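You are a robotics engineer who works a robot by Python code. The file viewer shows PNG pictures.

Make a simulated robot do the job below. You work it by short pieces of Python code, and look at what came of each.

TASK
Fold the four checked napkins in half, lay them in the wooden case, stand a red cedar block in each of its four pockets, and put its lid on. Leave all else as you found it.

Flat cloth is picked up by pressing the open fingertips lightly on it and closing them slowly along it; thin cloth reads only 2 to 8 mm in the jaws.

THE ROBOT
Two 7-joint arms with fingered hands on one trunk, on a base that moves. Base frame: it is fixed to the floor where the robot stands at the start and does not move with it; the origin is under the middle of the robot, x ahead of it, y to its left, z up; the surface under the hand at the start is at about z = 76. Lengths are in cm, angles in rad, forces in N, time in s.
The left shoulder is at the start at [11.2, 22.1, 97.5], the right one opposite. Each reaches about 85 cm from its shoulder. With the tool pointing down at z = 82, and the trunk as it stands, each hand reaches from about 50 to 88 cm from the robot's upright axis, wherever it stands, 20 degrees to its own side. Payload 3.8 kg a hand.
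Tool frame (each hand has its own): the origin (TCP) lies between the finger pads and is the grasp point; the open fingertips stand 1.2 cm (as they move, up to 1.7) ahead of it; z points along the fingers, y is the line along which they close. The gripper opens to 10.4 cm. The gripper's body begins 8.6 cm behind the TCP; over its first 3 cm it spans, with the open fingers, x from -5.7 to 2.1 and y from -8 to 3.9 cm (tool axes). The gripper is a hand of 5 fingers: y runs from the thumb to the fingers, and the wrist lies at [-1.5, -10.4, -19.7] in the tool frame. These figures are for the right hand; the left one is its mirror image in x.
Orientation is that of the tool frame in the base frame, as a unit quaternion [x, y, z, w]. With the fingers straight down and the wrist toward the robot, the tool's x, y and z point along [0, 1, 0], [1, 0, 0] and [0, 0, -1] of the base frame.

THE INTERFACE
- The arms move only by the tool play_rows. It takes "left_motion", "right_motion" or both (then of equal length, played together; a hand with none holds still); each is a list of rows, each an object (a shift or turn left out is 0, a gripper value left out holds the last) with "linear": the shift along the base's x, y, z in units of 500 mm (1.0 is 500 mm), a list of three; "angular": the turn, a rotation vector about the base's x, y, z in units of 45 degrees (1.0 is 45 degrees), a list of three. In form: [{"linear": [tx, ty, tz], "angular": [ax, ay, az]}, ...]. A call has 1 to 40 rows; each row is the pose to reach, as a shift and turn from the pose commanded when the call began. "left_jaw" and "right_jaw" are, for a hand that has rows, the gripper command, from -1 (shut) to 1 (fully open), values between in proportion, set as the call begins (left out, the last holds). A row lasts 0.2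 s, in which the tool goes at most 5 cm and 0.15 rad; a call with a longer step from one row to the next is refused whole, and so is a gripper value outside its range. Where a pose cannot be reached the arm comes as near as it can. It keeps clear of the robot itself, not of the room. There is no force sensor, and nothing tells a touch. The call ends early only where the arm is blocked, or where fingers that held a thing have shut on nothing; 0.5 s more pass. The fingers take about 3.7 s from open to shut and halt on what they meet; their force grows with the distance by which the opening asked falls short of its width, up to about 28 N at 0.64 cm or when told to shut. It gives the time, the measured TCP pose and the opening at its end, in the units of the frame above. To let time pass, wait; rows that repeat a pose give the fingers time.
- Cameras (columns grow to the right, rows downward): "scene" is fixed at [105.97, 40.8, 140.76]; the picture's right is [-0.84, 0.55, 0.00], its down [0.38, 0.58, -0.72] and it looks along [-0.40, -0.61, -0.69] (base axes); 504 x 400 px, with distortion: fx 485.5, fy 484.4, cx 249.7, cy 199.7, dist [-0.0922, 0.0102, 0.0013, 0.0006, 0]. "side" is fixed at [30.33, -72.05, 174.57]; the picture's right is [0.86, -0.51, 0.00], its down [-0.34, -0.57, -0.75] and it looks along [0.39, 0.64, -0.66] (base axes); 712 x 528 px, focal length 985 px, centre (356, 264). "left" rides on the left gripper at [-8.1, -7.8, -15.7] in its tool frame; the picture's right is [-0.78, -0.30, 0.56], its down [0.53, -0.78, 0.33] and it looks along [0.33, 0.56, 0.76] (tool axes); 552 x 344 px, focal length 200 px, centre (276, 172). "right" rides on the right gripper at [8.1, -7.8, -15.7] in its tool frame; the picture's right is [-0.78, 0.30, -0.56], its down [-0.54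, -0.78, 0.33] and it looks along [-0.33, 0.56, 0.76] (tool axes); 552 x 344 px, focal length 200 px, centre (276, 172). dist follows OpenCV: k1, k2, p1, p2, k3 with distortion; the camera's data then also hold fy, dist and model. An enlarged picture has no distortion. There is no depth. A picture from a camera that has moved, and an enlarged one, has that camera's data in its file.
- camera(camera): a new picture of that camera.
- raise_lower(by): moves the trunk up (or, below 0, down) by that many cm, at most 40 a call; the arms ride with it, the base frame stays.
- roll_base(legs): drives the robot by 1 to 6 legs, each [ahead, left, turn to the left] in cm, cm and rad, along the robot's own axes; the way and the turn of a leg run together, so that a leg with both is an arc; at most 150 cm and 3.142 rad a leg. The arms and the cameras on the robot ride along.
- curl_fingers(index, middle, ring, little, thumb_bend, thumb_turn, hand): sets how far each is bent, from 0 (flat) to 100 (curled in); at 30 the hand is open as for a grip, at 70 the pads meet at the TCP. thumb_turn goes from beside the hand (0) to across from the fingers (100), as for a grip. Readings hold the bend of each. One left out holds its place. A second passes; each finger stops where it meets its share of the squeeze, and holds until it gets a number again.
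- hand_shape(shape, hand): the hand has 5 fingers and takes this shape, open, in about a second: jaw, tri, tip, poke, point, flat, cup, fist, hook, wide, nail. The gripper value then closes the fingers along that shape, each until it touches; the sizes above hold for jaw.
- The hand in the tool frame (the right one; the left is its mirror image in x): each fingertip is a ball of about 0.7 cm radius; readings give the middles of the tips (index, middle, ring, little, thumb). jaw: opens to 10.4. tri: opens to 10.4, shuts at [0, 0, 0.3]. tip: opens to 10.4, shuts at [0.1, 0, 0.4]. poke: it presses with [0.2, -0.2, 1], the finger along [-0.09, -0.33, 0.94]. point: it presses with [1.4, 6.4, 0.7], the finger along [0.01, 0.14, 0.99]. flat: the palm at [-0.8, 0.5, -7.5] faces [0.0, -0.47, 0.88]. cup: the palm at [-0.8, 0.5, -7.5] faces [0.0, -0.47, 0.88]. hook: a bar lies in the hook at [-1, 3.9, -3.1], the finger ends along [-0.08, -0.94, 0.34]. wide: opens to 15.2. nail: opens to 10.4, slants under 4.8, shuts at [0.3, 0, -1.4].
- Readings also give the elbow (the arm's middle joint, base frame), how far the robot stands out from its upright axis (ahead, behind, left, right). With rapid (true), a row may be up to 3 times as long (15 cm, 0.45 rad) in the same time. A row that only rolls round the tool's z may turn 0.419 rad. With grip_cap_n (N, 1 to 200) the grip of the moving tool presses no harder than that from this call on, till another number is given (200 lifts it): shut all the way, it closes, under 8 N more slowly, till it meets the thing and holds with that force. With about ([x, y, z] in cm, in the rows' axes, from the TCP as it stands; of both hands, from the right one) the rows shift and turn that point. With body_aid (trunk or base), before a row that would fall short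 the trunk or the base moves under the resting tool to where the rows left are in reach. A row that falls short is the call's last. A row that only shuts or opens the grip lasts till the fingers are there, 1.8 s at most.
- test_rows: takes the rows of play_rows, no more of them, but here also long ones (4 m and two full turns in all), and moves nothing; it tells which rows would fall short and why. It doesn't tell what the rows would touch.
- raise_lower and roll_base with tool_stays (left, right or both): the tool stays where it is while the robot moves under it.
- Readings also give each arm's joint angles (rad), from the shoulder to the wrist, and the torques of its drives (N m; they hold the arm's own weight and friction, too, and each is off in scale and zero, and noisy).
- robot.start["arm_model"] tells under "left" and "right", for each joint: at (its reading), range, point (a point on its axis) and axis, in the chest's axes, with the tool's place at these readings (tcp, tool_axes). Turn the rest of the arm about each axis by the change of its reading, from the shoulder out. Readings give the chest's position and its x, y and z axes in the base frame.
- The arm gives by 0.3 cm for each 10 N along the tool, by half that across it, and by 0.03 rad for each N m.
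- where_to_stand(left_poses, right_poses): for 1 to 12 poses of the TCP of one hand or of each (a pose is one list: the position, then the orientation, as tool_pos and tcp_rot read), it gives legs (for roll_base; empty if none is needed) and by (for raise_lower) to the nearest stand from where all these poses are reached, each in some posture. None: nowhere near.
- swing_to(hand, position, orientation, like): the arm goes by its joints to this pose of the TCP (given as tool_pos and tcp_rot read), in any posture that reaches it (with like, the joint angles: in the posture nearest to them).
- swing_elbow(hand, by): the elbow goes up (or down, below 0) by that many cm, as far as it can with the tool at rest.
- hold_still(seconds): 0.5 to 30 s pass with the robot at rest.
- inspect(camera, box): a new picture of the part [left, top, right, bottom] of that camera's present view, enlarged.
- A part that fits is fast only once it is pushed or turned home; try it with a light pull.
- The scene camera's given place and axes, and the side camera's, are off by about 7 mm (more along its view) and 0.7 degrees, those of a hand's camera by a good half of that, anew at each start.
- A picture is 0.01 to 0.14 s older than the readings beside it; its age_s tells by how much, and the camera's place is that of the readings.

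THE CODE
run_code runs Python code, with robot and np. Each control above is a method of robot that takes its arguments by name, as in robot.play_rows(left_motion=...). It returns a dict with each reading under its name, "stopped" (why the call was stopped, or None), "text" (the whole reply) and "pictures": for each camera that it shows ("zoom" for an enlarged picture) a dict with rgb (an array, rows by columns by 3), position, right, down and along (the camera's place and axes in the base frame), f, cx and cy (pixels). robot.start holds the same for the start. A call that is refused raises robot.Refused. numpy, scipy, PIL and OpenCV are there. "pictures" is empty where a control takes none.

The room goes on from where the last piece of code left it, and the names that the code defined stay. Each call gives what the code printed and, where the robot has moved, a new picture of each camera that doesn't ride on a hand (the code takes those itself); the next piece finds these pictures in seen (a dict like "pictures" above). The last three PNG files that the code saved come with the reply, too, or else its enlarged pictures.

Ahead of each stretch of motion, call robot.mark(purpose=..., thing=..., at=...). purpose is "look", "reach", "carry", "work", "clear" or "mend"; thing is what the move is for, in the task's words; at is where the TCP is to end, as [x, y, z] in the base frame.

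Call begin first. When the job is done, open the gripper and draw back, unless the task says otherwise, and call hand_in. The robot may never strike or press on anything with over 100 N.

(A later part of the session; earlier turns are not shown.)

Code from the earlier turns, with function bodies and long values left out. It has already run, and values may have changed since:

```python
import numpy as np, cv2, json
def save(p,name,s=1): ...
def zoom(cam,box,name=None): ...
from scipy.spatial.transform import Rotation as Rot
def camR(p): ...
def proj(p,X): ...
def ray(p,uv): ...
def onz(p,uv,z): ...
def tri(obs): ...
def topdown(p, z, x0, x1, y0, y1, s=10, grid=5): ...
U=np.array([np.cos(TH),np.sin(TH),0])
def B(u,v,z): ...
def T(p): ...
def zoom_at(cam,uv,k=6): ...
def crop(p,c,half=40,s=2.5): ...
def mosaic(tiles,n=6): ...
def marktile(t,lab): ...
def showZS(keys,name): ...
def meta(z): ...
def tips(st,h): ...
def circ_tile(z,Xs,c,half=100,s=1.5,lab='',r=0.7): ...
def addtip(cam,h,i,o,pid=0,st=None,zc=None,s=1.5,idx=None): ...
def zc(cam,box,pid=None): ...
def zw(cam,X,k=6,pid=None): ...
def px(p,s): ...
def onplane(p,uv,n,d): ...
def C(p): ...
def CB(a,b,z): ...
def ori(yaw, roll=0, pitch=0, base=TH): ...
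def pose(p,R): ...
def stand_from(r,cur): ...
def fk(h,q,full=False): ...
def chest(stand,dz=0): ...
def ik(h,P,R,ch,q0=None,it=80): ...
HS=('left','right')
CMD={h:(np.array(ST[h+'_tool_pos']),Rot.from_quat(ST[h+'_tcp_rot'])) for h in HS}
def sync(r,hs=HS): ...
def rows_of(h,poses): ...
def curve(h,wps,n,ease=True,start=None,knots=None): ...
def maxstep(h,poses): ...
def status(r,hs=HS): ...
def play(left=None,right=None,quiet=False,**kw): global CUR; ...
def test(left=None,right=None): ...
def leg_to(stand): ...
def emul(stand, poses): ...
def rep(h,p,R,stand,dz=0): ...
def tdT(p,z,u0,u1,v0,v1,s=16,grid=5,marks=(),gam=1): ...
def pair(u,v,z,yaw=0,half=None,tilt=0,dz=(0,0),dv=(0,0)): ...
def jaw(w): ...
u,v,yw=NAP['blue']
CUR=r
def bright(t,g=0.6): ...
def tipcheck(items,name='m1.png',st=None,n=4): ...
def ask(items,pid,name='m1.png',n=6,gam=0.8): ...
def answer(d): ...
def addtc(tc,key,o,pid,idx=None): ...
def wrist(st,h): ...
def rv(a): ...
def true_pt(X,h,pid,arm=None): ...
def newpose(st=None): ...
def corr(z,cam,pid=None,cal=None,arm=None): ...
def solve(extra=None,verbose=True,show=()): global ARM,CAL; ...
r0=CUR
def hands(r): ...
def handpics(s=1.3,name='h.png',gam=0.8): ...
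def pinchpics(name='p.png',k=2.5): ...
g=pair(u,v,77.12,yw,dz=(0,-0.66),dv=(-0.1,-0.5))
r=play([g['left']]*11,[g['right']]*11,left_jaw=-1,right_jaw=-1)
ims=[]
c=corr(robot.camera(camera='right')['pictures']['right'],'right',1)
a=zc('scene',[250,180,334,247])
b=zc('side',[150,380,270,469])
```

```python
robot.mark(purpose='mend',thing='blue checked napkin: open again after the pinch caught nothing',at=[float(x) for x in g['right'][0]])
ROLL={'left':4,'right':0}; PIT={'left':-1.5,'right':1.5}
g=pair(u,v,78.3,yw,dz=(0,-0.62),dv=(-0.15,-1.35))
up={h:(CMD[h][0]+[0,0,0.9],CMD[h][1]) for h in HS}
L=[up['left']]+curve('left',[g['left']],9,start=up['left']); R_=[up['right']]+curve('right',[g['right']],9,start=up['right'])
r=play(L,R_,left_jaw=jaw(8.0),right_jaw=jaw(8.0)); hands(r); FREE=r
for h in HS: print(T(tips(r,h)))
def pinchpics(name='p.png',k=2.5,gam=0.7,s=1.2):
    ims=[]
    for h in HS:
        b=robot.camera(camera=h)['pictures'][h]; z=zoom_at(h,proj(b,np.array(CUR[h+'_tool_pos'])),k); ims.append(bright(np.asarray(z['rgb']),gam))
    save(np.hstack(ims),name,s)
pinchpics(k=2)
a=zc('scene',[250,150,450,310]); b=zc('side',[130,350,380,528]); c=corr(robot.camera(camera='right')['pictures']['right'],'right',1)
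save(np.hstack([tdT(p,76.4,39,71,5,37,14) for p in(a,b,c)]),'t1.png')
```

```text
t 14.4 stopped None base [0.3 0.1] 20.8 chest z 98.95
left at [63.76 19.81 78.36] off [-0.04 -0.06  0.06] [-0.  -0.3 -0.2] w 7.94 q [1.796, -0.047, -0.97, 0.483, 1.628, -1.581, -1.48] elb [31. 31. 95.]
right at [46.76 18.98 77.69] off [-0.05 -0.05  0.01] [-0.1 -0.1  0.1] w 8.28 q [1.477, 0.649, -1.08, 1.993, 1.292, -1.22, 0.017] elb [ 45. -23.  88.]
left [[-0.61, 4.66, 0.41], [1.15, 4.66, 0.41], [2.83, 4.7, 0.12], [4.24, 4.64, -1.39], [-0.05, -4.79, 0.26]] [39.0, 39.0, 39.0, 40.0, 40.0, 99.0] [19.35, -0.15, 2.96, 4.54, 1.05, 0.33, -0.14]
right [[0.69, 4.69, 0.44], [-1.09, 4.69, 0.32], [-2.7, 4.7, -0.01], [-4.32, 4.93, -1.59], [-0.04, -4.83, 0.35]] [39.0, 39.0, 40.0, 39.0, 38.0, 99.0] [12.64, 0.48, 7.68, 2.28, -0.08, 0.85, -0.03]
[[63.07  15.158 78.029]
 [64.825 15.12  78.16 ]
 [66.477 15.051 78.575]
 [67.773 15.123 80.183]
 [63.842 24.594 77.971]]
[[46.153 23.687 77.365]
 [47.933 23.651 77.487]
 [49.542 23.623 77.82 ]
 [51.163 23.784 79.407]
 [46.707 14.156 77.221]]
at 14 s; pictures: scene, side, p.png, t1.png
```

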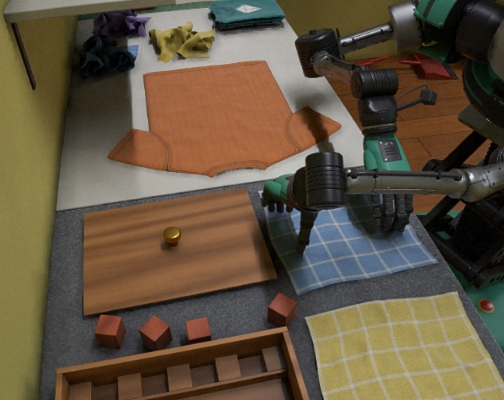

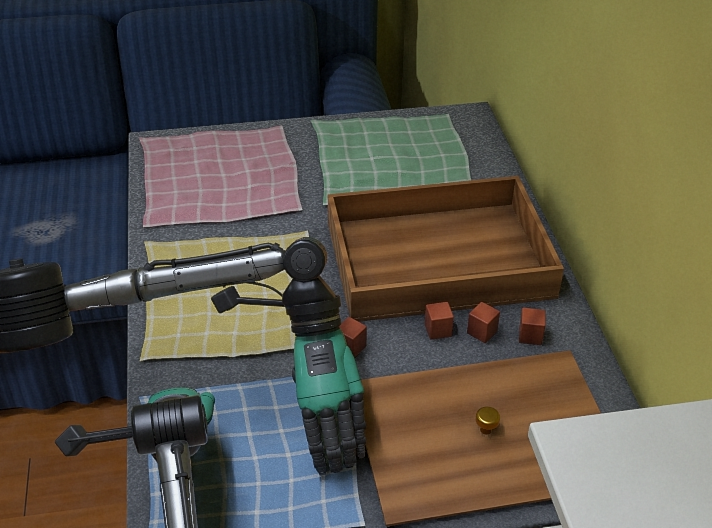

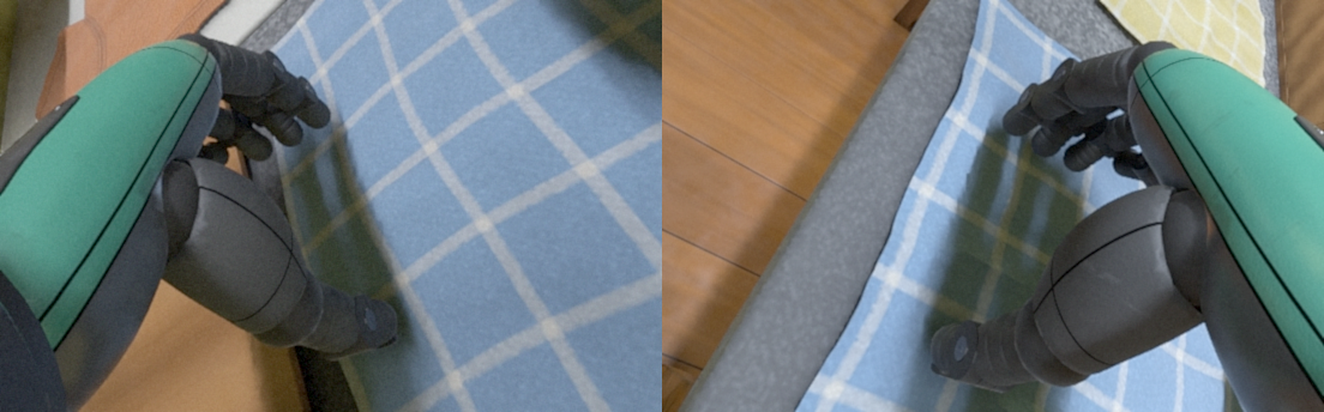

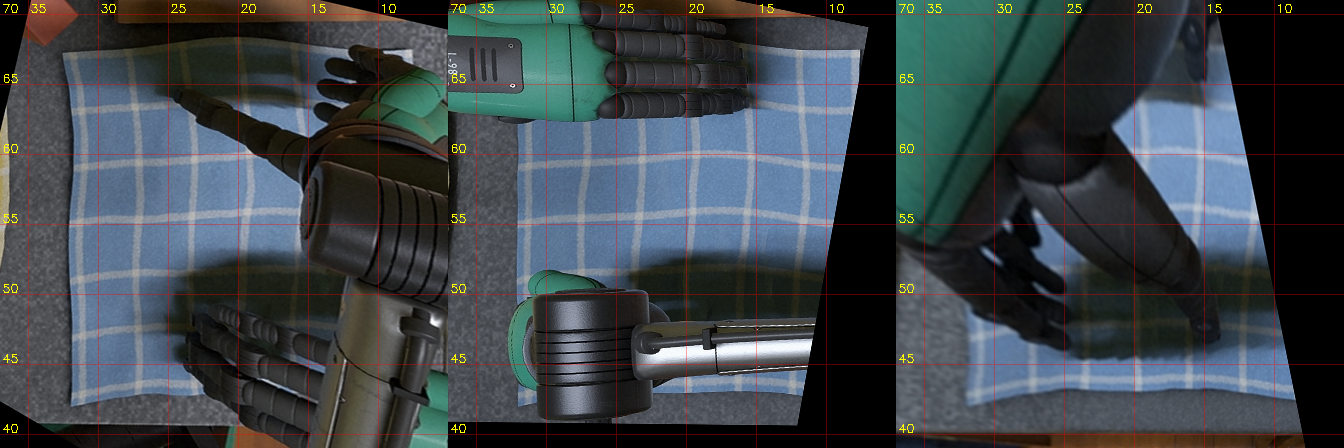

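```python
g=pair(u,v,77.08,yw,dz=(0,-0.63),dv=(-0.15,-1.35))
robot.mark(purpose='work',thing='blue checked napkin: pinch its middle line to fold it in half',at=[float(x) for x in g['right'][0]])
r=play(curve('left',[g['left']],5),curve('right',[g['right']],5)); hands(r)
for h in HS: print('dtau',h,np.array(r[h+'_joint torques'])-FREE[h+'_joint torques'])
pinchpics('p0.png',k=2)
r=play([g['left']]*5,[g['right']]*5,left_jaw=jaw(5.5),right_jaw=jaw(5.5)); hands(r)
for h in HS: print('dtau',h,np.array(r[h+'_joint torques'])-FREE[h+'_joint torques'])
pinchpics(k=2)
def views3(name='t1.png'):
    a=zc('scene',[250,150,450,310]); b=zc('side',[130,350,380,528]); c=corr(robot.camera(camera='right')['pictures']['right'],'right',1)
    save(np.hstack([tdT(p,76.4,39,71,5,37,14) for p in(a,b,c)]),name)
views3()
```

```text
t 15.9 stopped None base [0.3 0.1] 20.8 chest z 99.0
left at [63.7  19.78 77.2 ] off [-0.1  -0.09  0.12] [-0.  -0.3 -0. ] w 7.94 q [1.805, -0.023, -1.11, 0.496, 1.761, -1.531, -1.492] elb [31. 32. 95.]
right at [46.77 18.9  76.72] off [-0.03 -0.13  0.27] [-0.5 -0.2  0. ] w 8.12 q [1.461, 0.648, -1.093, 1.988, 1.276, -1.21, 0.01] elb [ 45. -23.  87.]
left [[-0.61, 4.66, 0.41], [1.15, 4.66, 0.41], [2.83, 4.7, 0.12], [4.24, 4.64, -1.39], [0.13, -4.87, 0.26]] [40.0, 39.0, 39.0, 40.0, 40.0, 99.0] [17.39, -0.3, 2.73, 3.57, 0.94, 0.06, -0.13]
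right [[0.6, 4.37, 0.48], [-1.13, 4.41, 0.36], [-2.81, 4.43, 0.03], [-4.16, 4.5, -1.28], [-0.03, -4.5, 0.36]] [41.0, 41.0, 42.0, 43.0, 39.0, 99.0] [11.45, -0.49, 5.78, 1.54, -0.1, 1.3, -0.03]
dtau left [-1.96 -0.15 -0.23 -0.97 -0.11 -0.27  0.01]
dtau right [-1.19 -0.97 -1.9  -0.74 -0.02  0.45  0.  ]
t 17.7 stopped stopped in row 2 (right hand): the held thing left the tool; the commanded pose is now the measured one base [0.3 0.1] 20.8 chest z 98.96
left at [63.73 19.87 77.17] off [-0.07 -0.01  0.09] [-0.2 -0.2 -0.1] w 2.23 q [1.808, -0.028, -1.108, 0.483, 1.761, -1.536, -1.496] elb [31. 32. 95.]
right at [46.72 19.18 76.71] off [-0.08  0.15  0.26] [-0.3 -0.1  0.1] w 5.98 q [1.461, 0.644, -1.093, 1.986, 1.272, -1.206, 0.014] elb [ 45. -23.  87.]
clock: 17.7
left_tool_pos: [66.65, -3.71, 77.17]
left_tcp_rot: [0.981, -0.188, 0.033, 0.021]
left_gripper_width: 2.23
left_shape: jaw
left_bend: [67.0, 63.0, 65.0, 65.0, 63.0, 100.0]
left_fingertips: [[-0.49, 1.31, 0.15], [1.07, 1.74, 0.31], [2.72, 1.45, 0.0], [4.14, 1.6, -1.11], [-0.11, -1.2, 0.14]]
left_joint angles: [1.808, -0.028, -1.108, 0.483, 1.761, -1.536, -1.496]
left_joint torques: [18.43, 0.4, 2.57, 3.88, 0.75, 0.48, -0.14]
left_elbow: [40.22, 18.6, 95.0]
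right_tool_pos: [50.48, 1.6, 76.71]
right_tcp_rot: [0.187, 0.982, 0.01, 0.003]
right_gripper_width: 5.98
right_shape: jaw
right_bend: [49.0, 49.0, 49.0, 49.0, 45.0, 100.0]
right_fingertips: [[0.59, 3.47, 0.36], [-1.15, 3.34, 0.36], [-2.72, 3.43, 0.01], [-4.22, 3.69, -1.22], [-0.1, -4.15, 0.24]]
right_joint angles: [1.461, 0.644, -1.093, 1.986, 1.272, -1.206, 0.014]
right_joint torques: [11.79, 1.09, 6.97, 2.37, -0.03, 0.47, -
left [[-0.49, 1.31, 0.15], [1.07, 1.74, 0.31], [2.72, 1.45, 0.0], [4.14, 1.6, -1.11], [-0.11, -1.2, 0.14]] [67.0, 63.0, 65.0, 65.0, 63.0, 100.0] [18.43, 0.4, 2.57, 3.88, 0.75, 0.48, -0.14]
right [[0.59, 3.47, 0.36], [-1.15, 3.34, 0.36], [-2.72, 3.43, 0.01], [-4.22, 3.69, -1.22], [-0.1, -4.15, 0.24]] [49.0, 49.0, 49.0, 49.0, 45.0, 100.0] [11.79, 1.09, 6.97, 2.37, -0.03, 0.47, -0.13]
dtau left [-0.92  0.55 -0.39 -0.66 -0.3   0.15  0.  ]
dtau right [-0.85  0.61 -0.71  0.09  0.05 -0.38 -0.1 ]
at 19 s; pictures: scene, side, p0.png, p.png, t1.png
```

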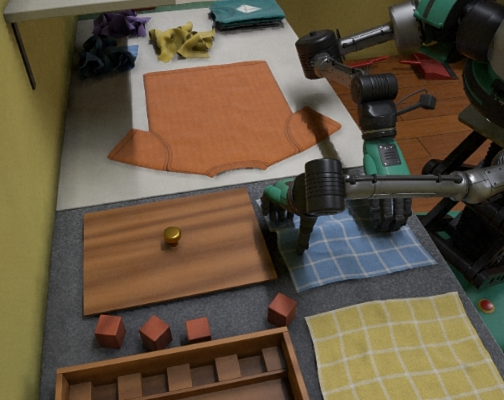

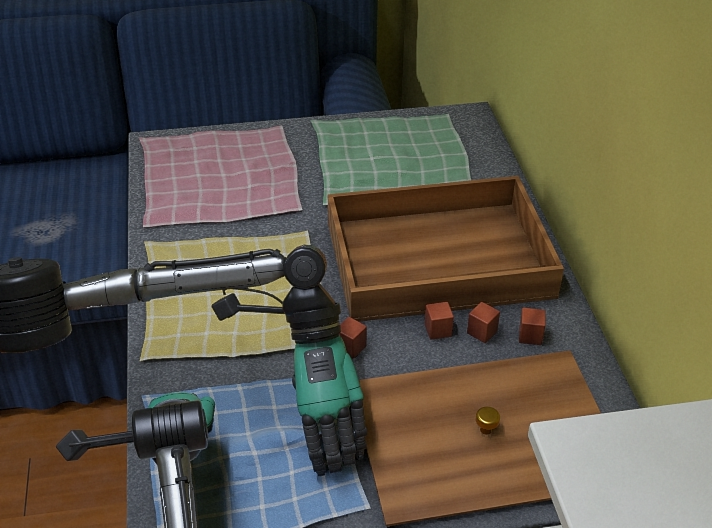

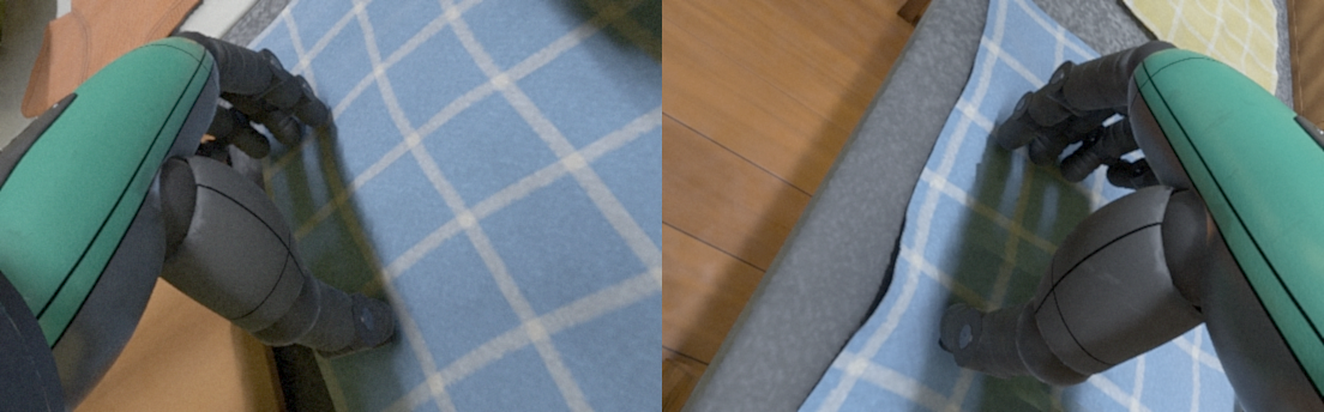

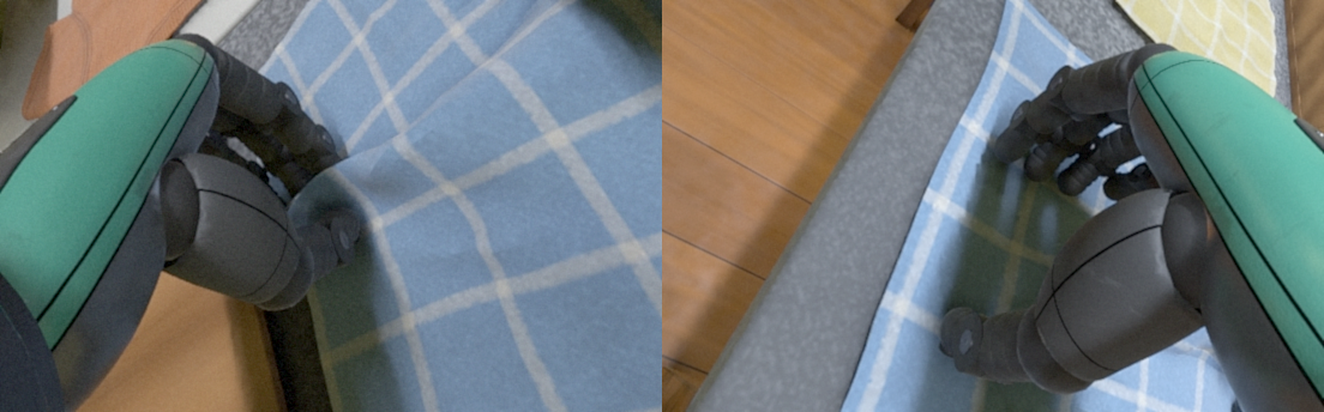

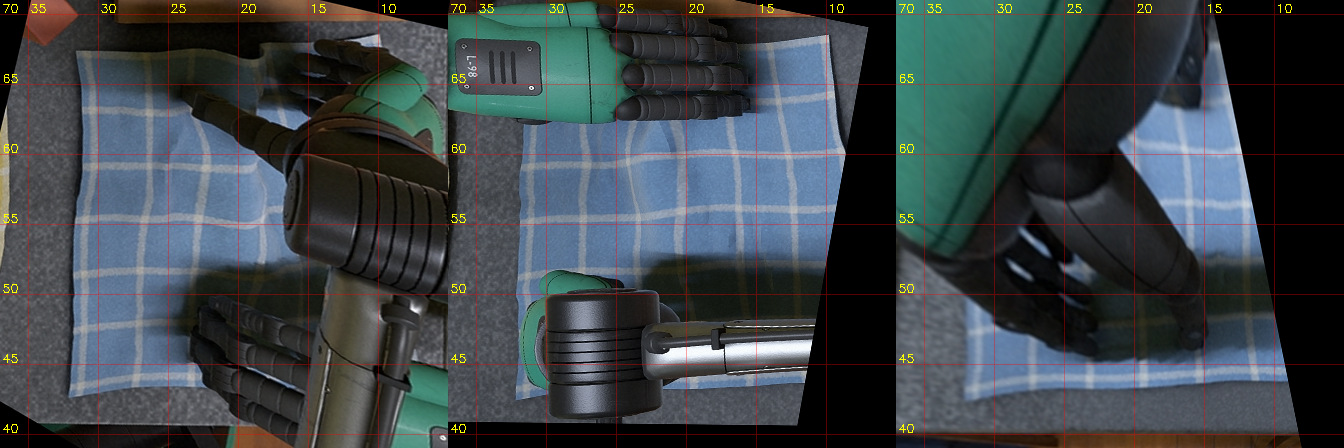

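```python
print(r['text'][900:])
c=robot.camera(camera='left'); print(c.keys())
if 'left_fingertips' not in c: c=robot.hold_still(seconds=0.5)
CUR=c; status(c); hands(c)
for h in HS: print(T(tips(c,h)))
pinchpics(k=2.2); views3()
save(zc('scene',[250,150,450,310]),'a1.png',1.6)
```

```text
0.13]
right_elbow: [33.89, -37.49, 87.3]
left joints allow a turn about the tool's z of: [0.0, -2.094]
right joints allow a turn about the tool's z of: [2.443, -1.92]
trunk travel left (down, up): [-8.0, 37.7]
robot x, y, heading: [0.31, 0.04, 0.005]
stands out: [76.0, 32.0, 30.0, 44.0]
chest position: [7.44, 0.03, 98.96]
chest axes: [[0.9329, -0.0001, -0.3601], [0.0, 1.0, -0.0002], [0.3601, 0.0002, 0.9329]]
stopped in row 2 (right hand): the held thing left the tool; the commanded pose is now the measured one
dict_keys(['stopped', 'text', 'taken', 'pictures'])
t 19.6 stopped None base [0.3 0.2] 20.8 chest z 98.97
left at [63.74 19.91 77.28] off [0.01 0.05 0.11] [ 0.1 -0.1  0. ] w 5.38 q [1.81, -0.028, -1.108, 0.483, 1.759, -1.534, -1.496] elb [31. 32. 95.]
right at [46.69 19.09 76.71] off [-0.03 -0.09  0.  ] [0.1 0.  0. ] w 5.34 q [1.459, 0.648, -1.093, 1.99, 1.274, -1.206, 0.012] elb [ 45. -23.  87.]
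left [[-0.57, 3.09, 0.36], [1.06, 3.4, 0.37], [2.82, 3.58, 0.07], [4.18, 3.71, -1.16], [-0.05, -3.69, 0.31]] [52.0, 49.0, 49.0, 49.0, 49.0, 100.0] [16.96, -0.05, 1.94, 3.85, 0.86, 0.37, -0.1]
right [[0.59, 3.47, 0.36], [-1.15, 3.34, 0.36], [-2.72, 3.43, 0.01], [-4.22, 3.69, -1.22], [-0.06, -3.29, 0.26]] [49.0, 49.0, 49.0, 49.0, 50.0, 100.0] [12.3, 0.38, 7.56, 2.52, -0.14, 0.96, -0.05]
[[63.133 16.827 76.961]
 [64.752 16.485 77.08 ]
 [66.481 16.278 77.514]
 [67.744 16.156 78.845]
 [63.796 23.594 76.87 ]]
[[46.166 22.578 76.428]
 [47.904 22.416 76.428]
 [49.474 22.469 76.783]
 [50.976 22.673 78.021]
 [46.691 15.807 76.375]]
at 20 s; pictures: scene, side, p.png, t1.png, a1.png
```

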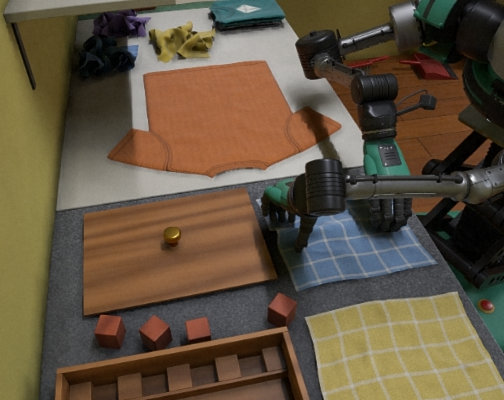

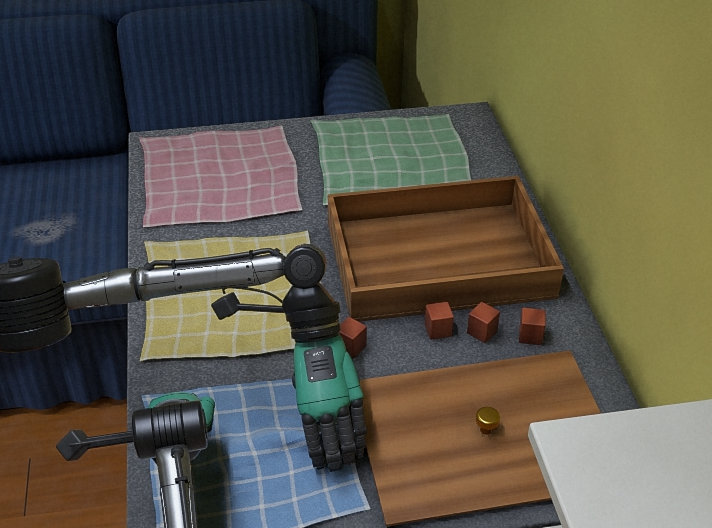

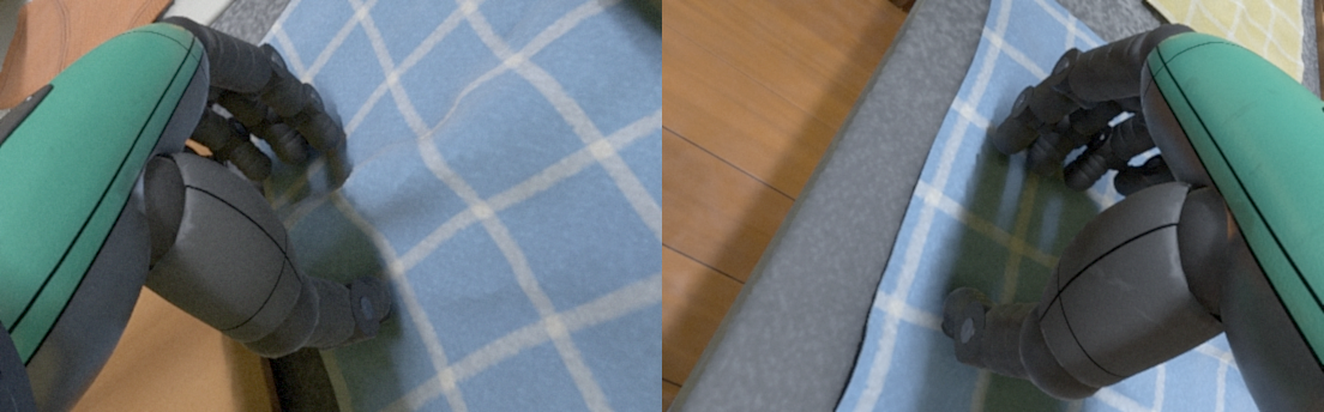

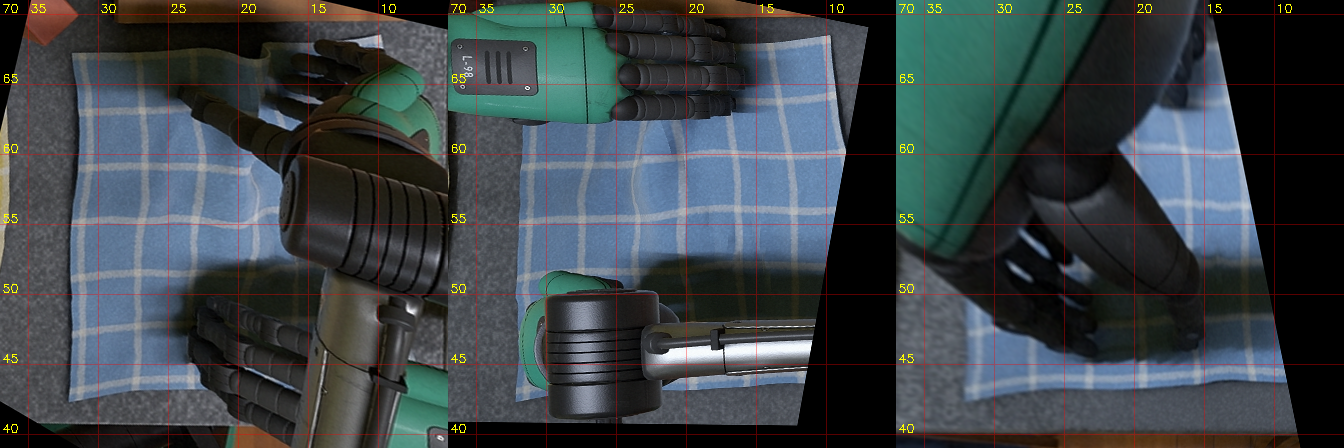

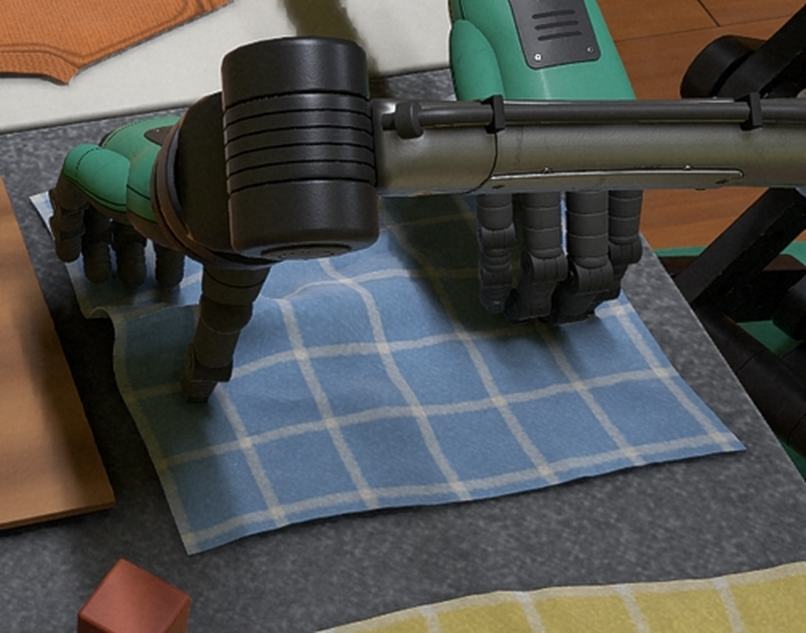

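```python
def sh(h,du=0,dv=0,dz=0,base=None):
    p,R=base or CMD[h]; return (p+B(du,dv,dz),R)
L=[sh('left',dz=0.45),sh('left',dv=0.7,dz=0.45),sh('left',dv=0.7,dz=0.1),sh('left',dv=0.7,dz=-0.12)]
R_=[sh('right',dz=0.2),sh('right',dv=0.35,dz=0.2),sh('right',dv=0.35,dz=0),sh('right',dv=0.35,dz=-0.27)]
r=play(L,R_); hands(r)
r=play([CMD['left']]*10,[CMD['right']]*10,left_jaw=-1,right_jaw=-1); hands(r)
pinchpics(k=2.5); views3()
save(zc('scene',[250,150,450,310]),'a1.png',1.6)
```

```text
t 20.9 stopped None base [0.3 0.1] 20.8 chest z 98.99
left at [63.73 20.46 77.28] off [ 0.   -0.1   0.23] [ 0.3 -0.2 -0.1] w 5.45 q [1.812, -0.03, -1.103, 0.464, 1.756, -1.543, -1.515] elb [31. 31. 95.]
right at [46.69 19.46 76.75] off [-0.03 -0.06  0.31] [ 0.  -0.1 -0. ] w 5.45 q [1.463, 0.632, -1.096, 1.976, 1.267, -1.206, 0.014] elb [ 45. -23.  87.]
left [[-0.62, 3.53, 0.4], [1.06, 3.4, 0.37], [2.82, 3.58, 0.07], [4.18, 3.71, -1.16], [0.06, -3.5, 0.29]] [49.0, 49.0, 49.0, 49.0, 49.0, 100.0] [16.42, 0.48, 1.46, 2.6, 0.27, 0.1, -0.21]
right [[0.59, 3.47, 0.36], [-1.15, 3.34, 0.36], [-2.72, 3.43, 0.01], [-4.22, 3.69, -1.22], [-0.02, -3.45, 0.28]] [49.0, 49.0, 49.0, 49.0, 49.0, 100.0] [11.43, 0.33, 5.29, 1.38, -0.12, 0.22, -0.08]
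t 24.7 stopped stopped in row 2 (right hand): the held thing left the tool; the commanded pose is now the measured one base [0.3 0.1] 20.8 chest z 98.95
left at [63.83 20.62 77.25] off [0.1  0.05 0.2 ] [ 0.  -0.2 -0.1] w 0.28 q [1.813, -0.026, -1.1, 0.463, 1.756, -1.545, -1.518] elb [31. 32. 95.]
right at [46.75 19.45 76.53] off [ 0.02 -0.07  0.09] [0.1 0.  0. ] w 0.0 q [1.459, 0.635, -1.096, 1.979, 1.265, -1.203, 0.012] elb [ 45. -23.  87.]
clock: 24.7
left_tool_pos: [67.01, -3.04, 77.25]
left_tcp_rot: [0.981, -0.189, 0.035, 0.021]
left_gripper_width: 0.28
left_shape: jaw
left_bend: [63.0, 75.0, 71.0, 71.0, 79.0, 100.0]
left_fingertips: [[-0.47, 1.75, 0.32], [1.02, -0.94, -0.08], [2.8, 0.41, 0.1], [4.16, 0.63, -1.27], [-0.42, 0.61, -0.25]]
left_joint angles: [1.813, -0.026, -1.1, 0.463, 1.756, -1.545, -1.518]
left_joint torques: [18.37, 0.13, 2.66, 4.25, 1.02, 0.34, -0.05]
left_elbow: [40.2, 18.7, 95.2]
right_tool_pos: [50.6, 1.85, 76.53]
right_tcp_rot: [0.187, 0.982, 0.011, 0.003]
right_gripper_width: 0.0
right_shape: jaw
right_bend: [72.0, 73.0, 72.0, 72.0, 64.0, 100.0]
right_fingertips: [[0.67, -0.39, 0.25], [-1.12, -0.49, 0.16], [-2.79, 0.04, 0.07], [-4.22, 0.24, -1.19], [-0.12, -0.76, 0.06]]
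right_joint angles: [1.459, 0.635, -1.096, 1.979, 1.265, -1.203, 0.012]
right_joint torques: [13.31, 0.29, 7.55, 2.4, -0.14, 0.79
left [[-0.47, 1.75, 0.32], [1.02, -0.94, -0.08], [2.8, 0.41, 0.1], [4.16, 0.63, -1.27], [-0.42, 0.61, -0.25]] [63.0, 75.0, 71.0, 71.0, 79.0, 100.0] [18.37, 0.13, 2.66, 4.25, 1.02, 0.34, -0.05]
right [[0.67, -0.39, 0.25], [-1.12, -0.49, 0.16], [-2.79, 0.04, 0.07], [-4.22, 0.24, -1.19], [-0.12, -0.76, 0.06]] [72.0, 73.0, 72.0, 72.0, 64.0, 100.0] [13.31, 0.29, 7.55, 2.4, -0.14, 0.79, -0.04]
at 25 s; pictures: scene, side, p.png, t1.png, a1.png
```

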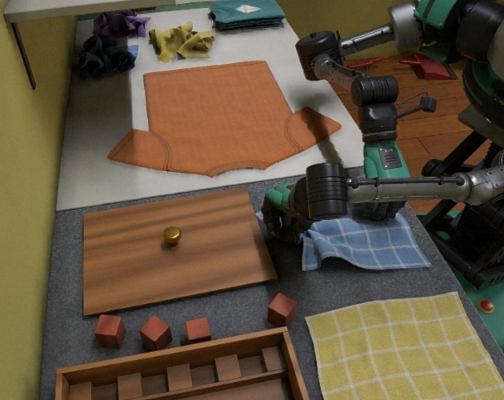

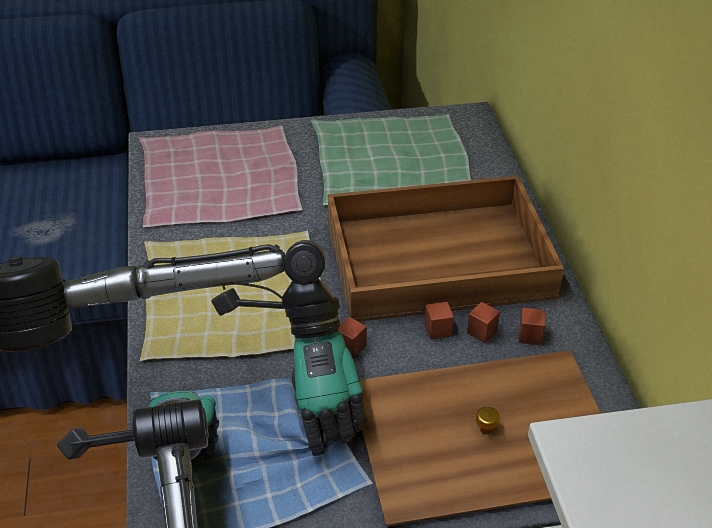

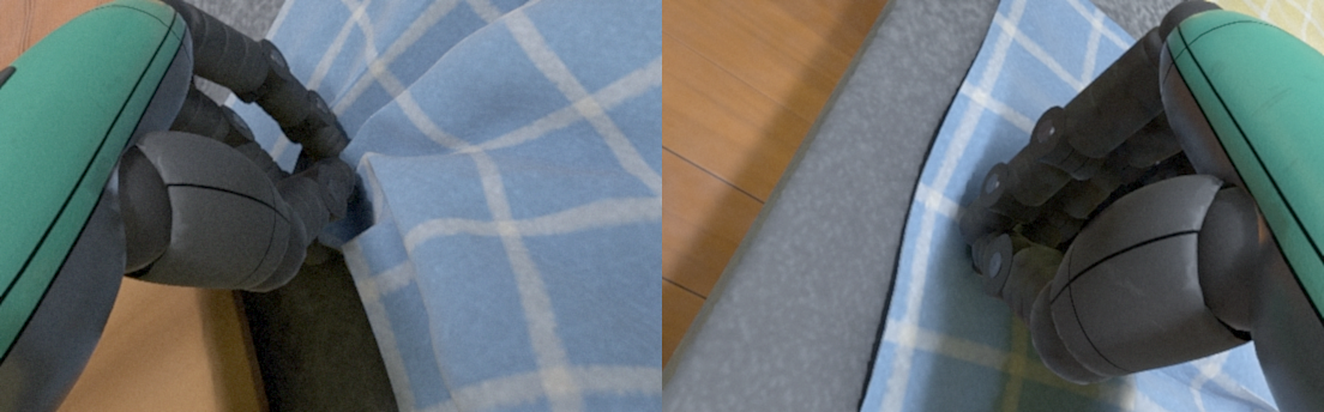

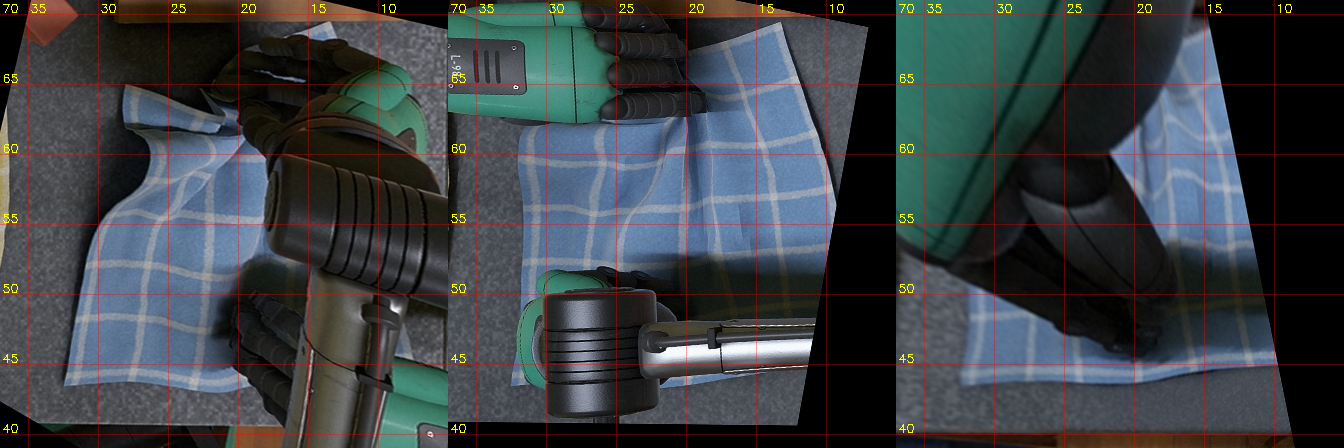

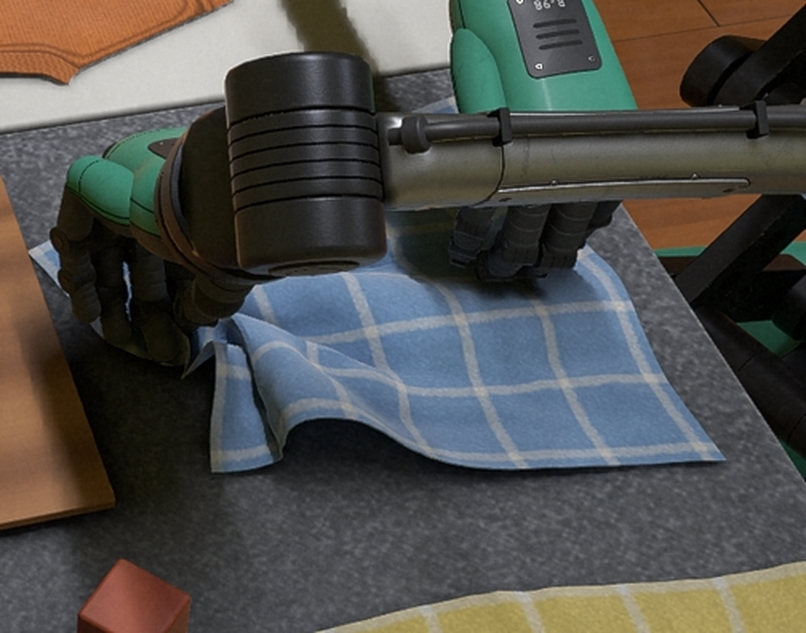

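```python
sync(r)
robot.mark(purpose='mend',thing='blue checked napkin: pinch the near end again, slowly',at=[float(x) for x in B(47.4,19.8,76.6)])
Rr=g['right'][1]
r=play(None,[(B(46.8,19.5,77.2),Rr)]+curve('right',[(B(47.4,19.8,77.4),Rr)],7,start=(B(46.8,19.5,77.2),Rr)),right_jaw=jaw(5.0)); hands(r); FREE=r
r=play(None,curve('right',[(B(47.4,19.8,76.58),Rr)],4)); hands(r)
def pinch1(h,k=3,gam=0.7):
    b=robot.camera(camera=h)['pictures'][h]; z=zoom_at(h,proj(b,np.array(CUR[h+'_tool_pos'])),k); return bright(np.asarray(z['rgb']),gam)
def curl(h,f,t=None,m=None,rest=None):
    global CUR
    t=f if t is None else t; m=f if m is None else m; rest=m if rest is None else rest
    r=robot.curl_fingers(index=f,middle=m,ring=rest,little=rest,thumb_bend=t,hand=h); CUR=r
    print('curl',h,f,'t',r['clock'],r['stopped'],'off',np.round(T(np.array(r[h+'_tool_pos'])-CMD[h][0]),2),'w',r[h+'_gripper_width'],r[h+'_fingertips'],r[h+'_bend'],r[h+'_joint torques'])
    return r
ims=[pinch1('right')]
curl('right',57); ims.append(pinch1('right'))
save(np.hstack(ims),'p.png',1.2)
```

```text
t 26.6 stopped None base [0.3 0.1] 20.8 chest z 98.96
left at [63.83 20.61 77.24] off [ 0.   -0.01 -0.01] [0. 0. 0.] w 0.3 q [1.813, -0.028, -1.1, 0.463, 1.758, -1.545, -1.517] elb [31. 32. 95.]
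right at [47.32 19.83 77.34] off [-0.08  0.03 -0.06] [-0.1 -0.1  0.1] w 4.97 q [1.477, 0.62, -1.086, 1.953, 1.283, -1.216, 0.002] elb [ 45. -23.  88.]
left [[-0.6, 1.79, 0.31], [1.02, -0.85, 0.06], [2.74, 0.47, 0.04], [4.16, 0.63, -1.27], [-0.47, 0.59, -0.16]] [62.0, 74.0, 71.0, 71.0, 79.0, 100.0] [18.27, -0.23, 2.49, 3.81, 0.9, 0.22, -0.11]
right [[0.64, 3.21, 0.38], [-1.1, 3.22, 0.45], [-2.89, 3.25, 0.04], [-4.27, 3.51, -1.17], [0.03, -3.28, 0.36]] [51.0, 51.0, 51.0, 51.0, 51.0, 100.0] [13.49, -0.15, 7.74, 2.37, -0.07, 0.85, -0.07]
t 27.6 stopped None base [0.3 0.1] 20.8 chest z 98.97
left at [63.82 20.6  77.25] off [-0.02 -0.02  0.  ] [0. 0. 0.] w 0.3 q [1.812, -0.028, -1.1, 0.463, 1.756, -1.545, -1.518] elb [31. 32. 95.]
right at [47.37 19.85 76.75] off [-0.03  0.05  0.17] [-0.1 -0.1  0.1] w 4.99 q [1.466, 0.62, -1.091, 1.948, 1.272, -1.206, -0.003] elb [ 45. -23.  87.]
left [[-0.6, 1.79, 0.31], [1.02, -0.85, 0.06], [2.74, 0.47, 0.04], [4.16, 0.63, -1.27], [-0.47, 0.59, -0.16]] [62.0, 74.0, 71.0, 71.0, 79.0, 100.0] [17.96, -0.45, 2.54, 3.71, 0.95, 0.25, -0.13]
right [[0.64, 3.21, 0.38], [-1.1, 3.22, 0.45], [-2.89, 3.25, 0.04], [-4.27, 3.51, -1.17], [0.03, -3.28, 0.36]] [51.0, 51.0, 51.0, 51.0, 50.0, 100.0] [11.42, -0.07, 6.1, 1.54, -0.24, 0.66, -0.11]
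curl right 57 t 28.5 None off [-0.04 -0.1   0.15] w 4.21 [[0.62, 2.57, 0.46], [-1.12, 2.53, 0.38], [-2.82, 2.57, -0.04], [-4.37, 2.79, -1.26], [-0.02, -3.18, 0.26]] [56.0, 56.0, 56.0, 56.0, 52.0, 100.0] [11.92, -0.34, 5.99, 1.61, -0.24, 0.94, -0.11]
at 29 s; pictures: scene, side, p.png
```

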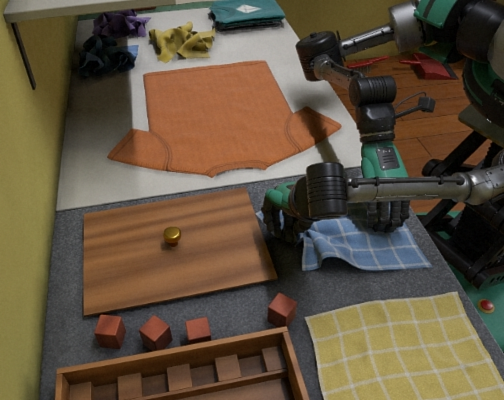

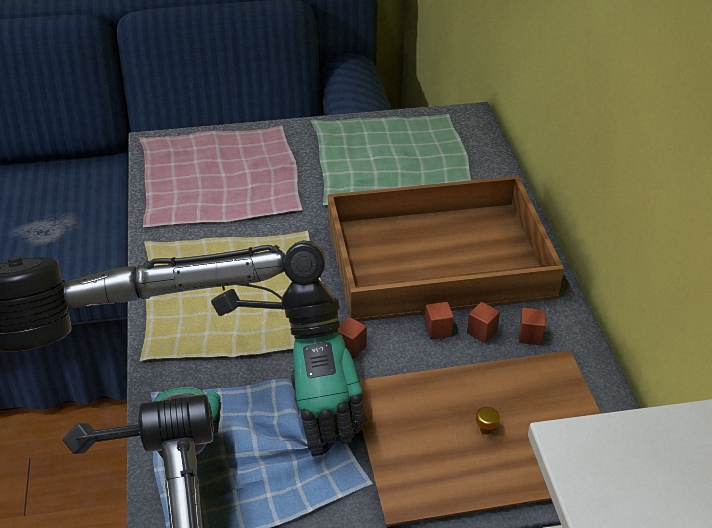

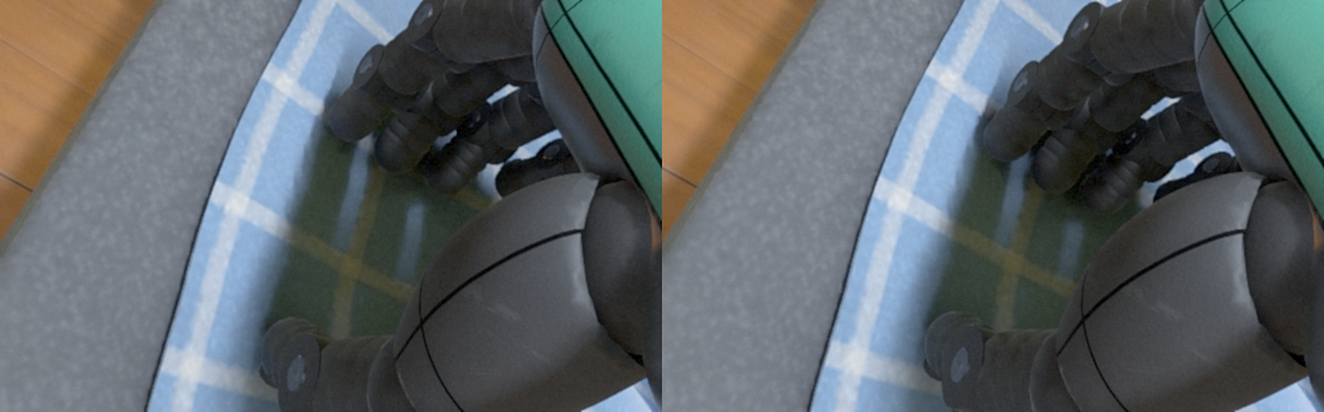

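```python
def tilt(pose_,deg,dz=0,dv=0,du=0):
    p,R=pose_; return (p+B(du,dv,dz),Rot.from_rotvec(U*np.radians(deg))*R)
t1=tilt(CMD['right'],-1.3,-0.15)
r=play(None,curve('right',[t1],3)); hands(r)
ims=[pinch1('right')]
curl('right',62,60); ims.append(pinch1('right'))
save(np.hstack(ims),'p.png',1.2)
```

```text
t 29.5 stopped None base [0.3 0.1] 20.8 chest z 98.97
left at [63.76 20.54 77.25] off [-0.07 -0.08  0.  ] [0.1 0.  0.1] w 0.28 q [1.812, -0.026, -1.1, 0.466, 1.756, -1.543, -1.517] elb [31. 32. 95.]
right at [47.39 19.74 76.67] off [-0.01 -0.06  0.24] [-0.2 -0.1 -0.1] w 4.21 q [1.477, 0.607, -1.1, 1.937, 1.272, -1.23, 0.005] elb [ 45. -22.  87.]
left [[-0.6, 1.79, 0.31], [1.02, -0.85, 0.06], [2.74, 0.47, 0.04], [4.16, 0.63, -1.27], [-0.47, 0.59, -0.16]] [62.0, 74.0, 71.0, 71.0, 79.0, 100.0] [18.8, -0.07, 2.74, 3.82, 1.02, 0.24, -0.11]
right [[0.62, 2.57, 0.46], [-1.12, 2.53, 0.38], [-2.82, 2.57, -0.04], [-4.37, 2.79, -1.26], [0.16, -3.16, 0.34]] [56.0, 56.0, 56.0, 56.0, 52.0, 100.0] [11.45, -0.44, 5.39, 1.26, -0.31, 0.93, -0.06]
curl right 62 t 30.3 None off [-0.02 -0.13  0.29] w 3.31 [[0.64, 1.68, 0.48], [-1.12, 1.68, 0.43], [-2.78, 1.83, -0.04], [-4.27, 1.94, -1.2], [0.11, -3.13, 0.33]] [63.0, 62.0, 62.0, 62.0, 56.0, 100.0] [11.07, -1.07, 5.08, 1.4, -0.24, 1.12, -0.08]
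at 30 s; pictures: scene, side, p.png
```

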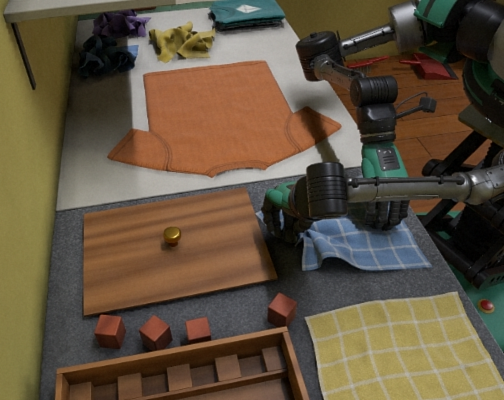

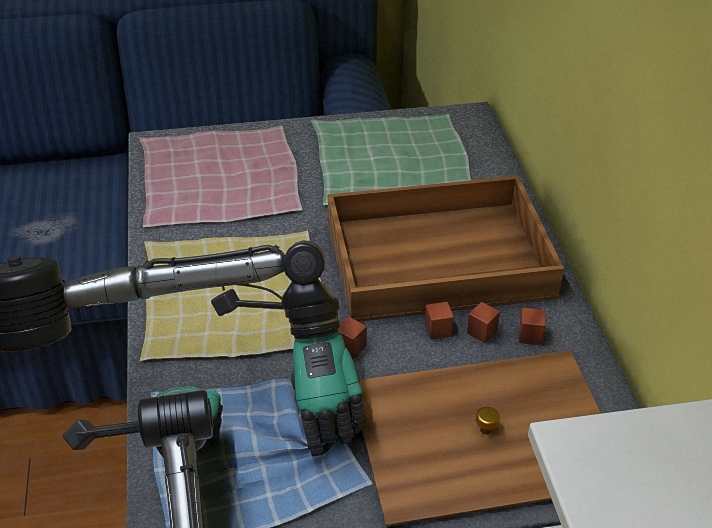

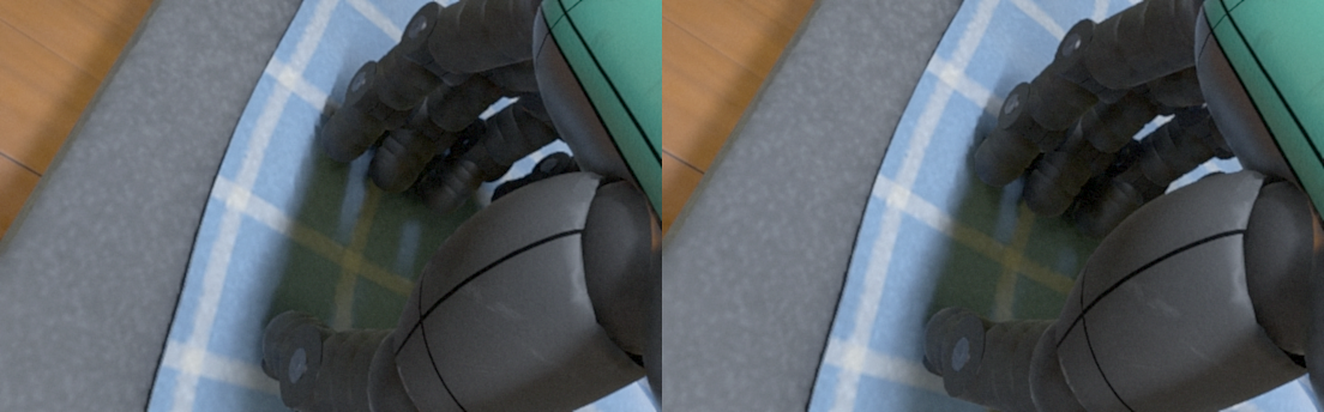

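```python
X=tips(CUR,'right'); b=robot.camera(camera='right')['pictures']['right']
z1=zoom_at('right',proj(corr(b,'right'),X[:2].mean(0)),6); z2=zoom_at('right',proj(corr(b,'right'),X[4]),6)
def stretch(t,lo=1,hi=97,g=0.8):
    t=np.asarray(t,float); a,b=np.percentile(t,[lo,hi]); return (np.clip((t-a)/(b-a),0,1)**g*255).astype(np.uint8)
save(np.hstack([stretch(z1['rgb'],g=.55),stretch(z2['rgb'],g=.55)]),'p.png',1.3)
z3=zw('scene',X[1]+[0,0,1.5],6); z4=zw('side',X[2]+[0,0,1.5],6)
save(stretch(z3['rgb'],g=.6),'a1.png',1.8)
XL=tips(CUR,'left'); b=robot.camera(camera='left')['pictures']['left']
z5=zoom_at('left',proj(corr(b,'left'),XL[4]),5); z6=zw('scene',XL[4]+[0,0,1],5)
save(np.hstack([stretch(z5['rgb'],g=.6),cv2.resize(stretch(z6['rgb'],g=.6),(433,344))]),'a2.png',1.4)
```

```text
at 30 s; pictures: p.png, a1.png, a2.png
```

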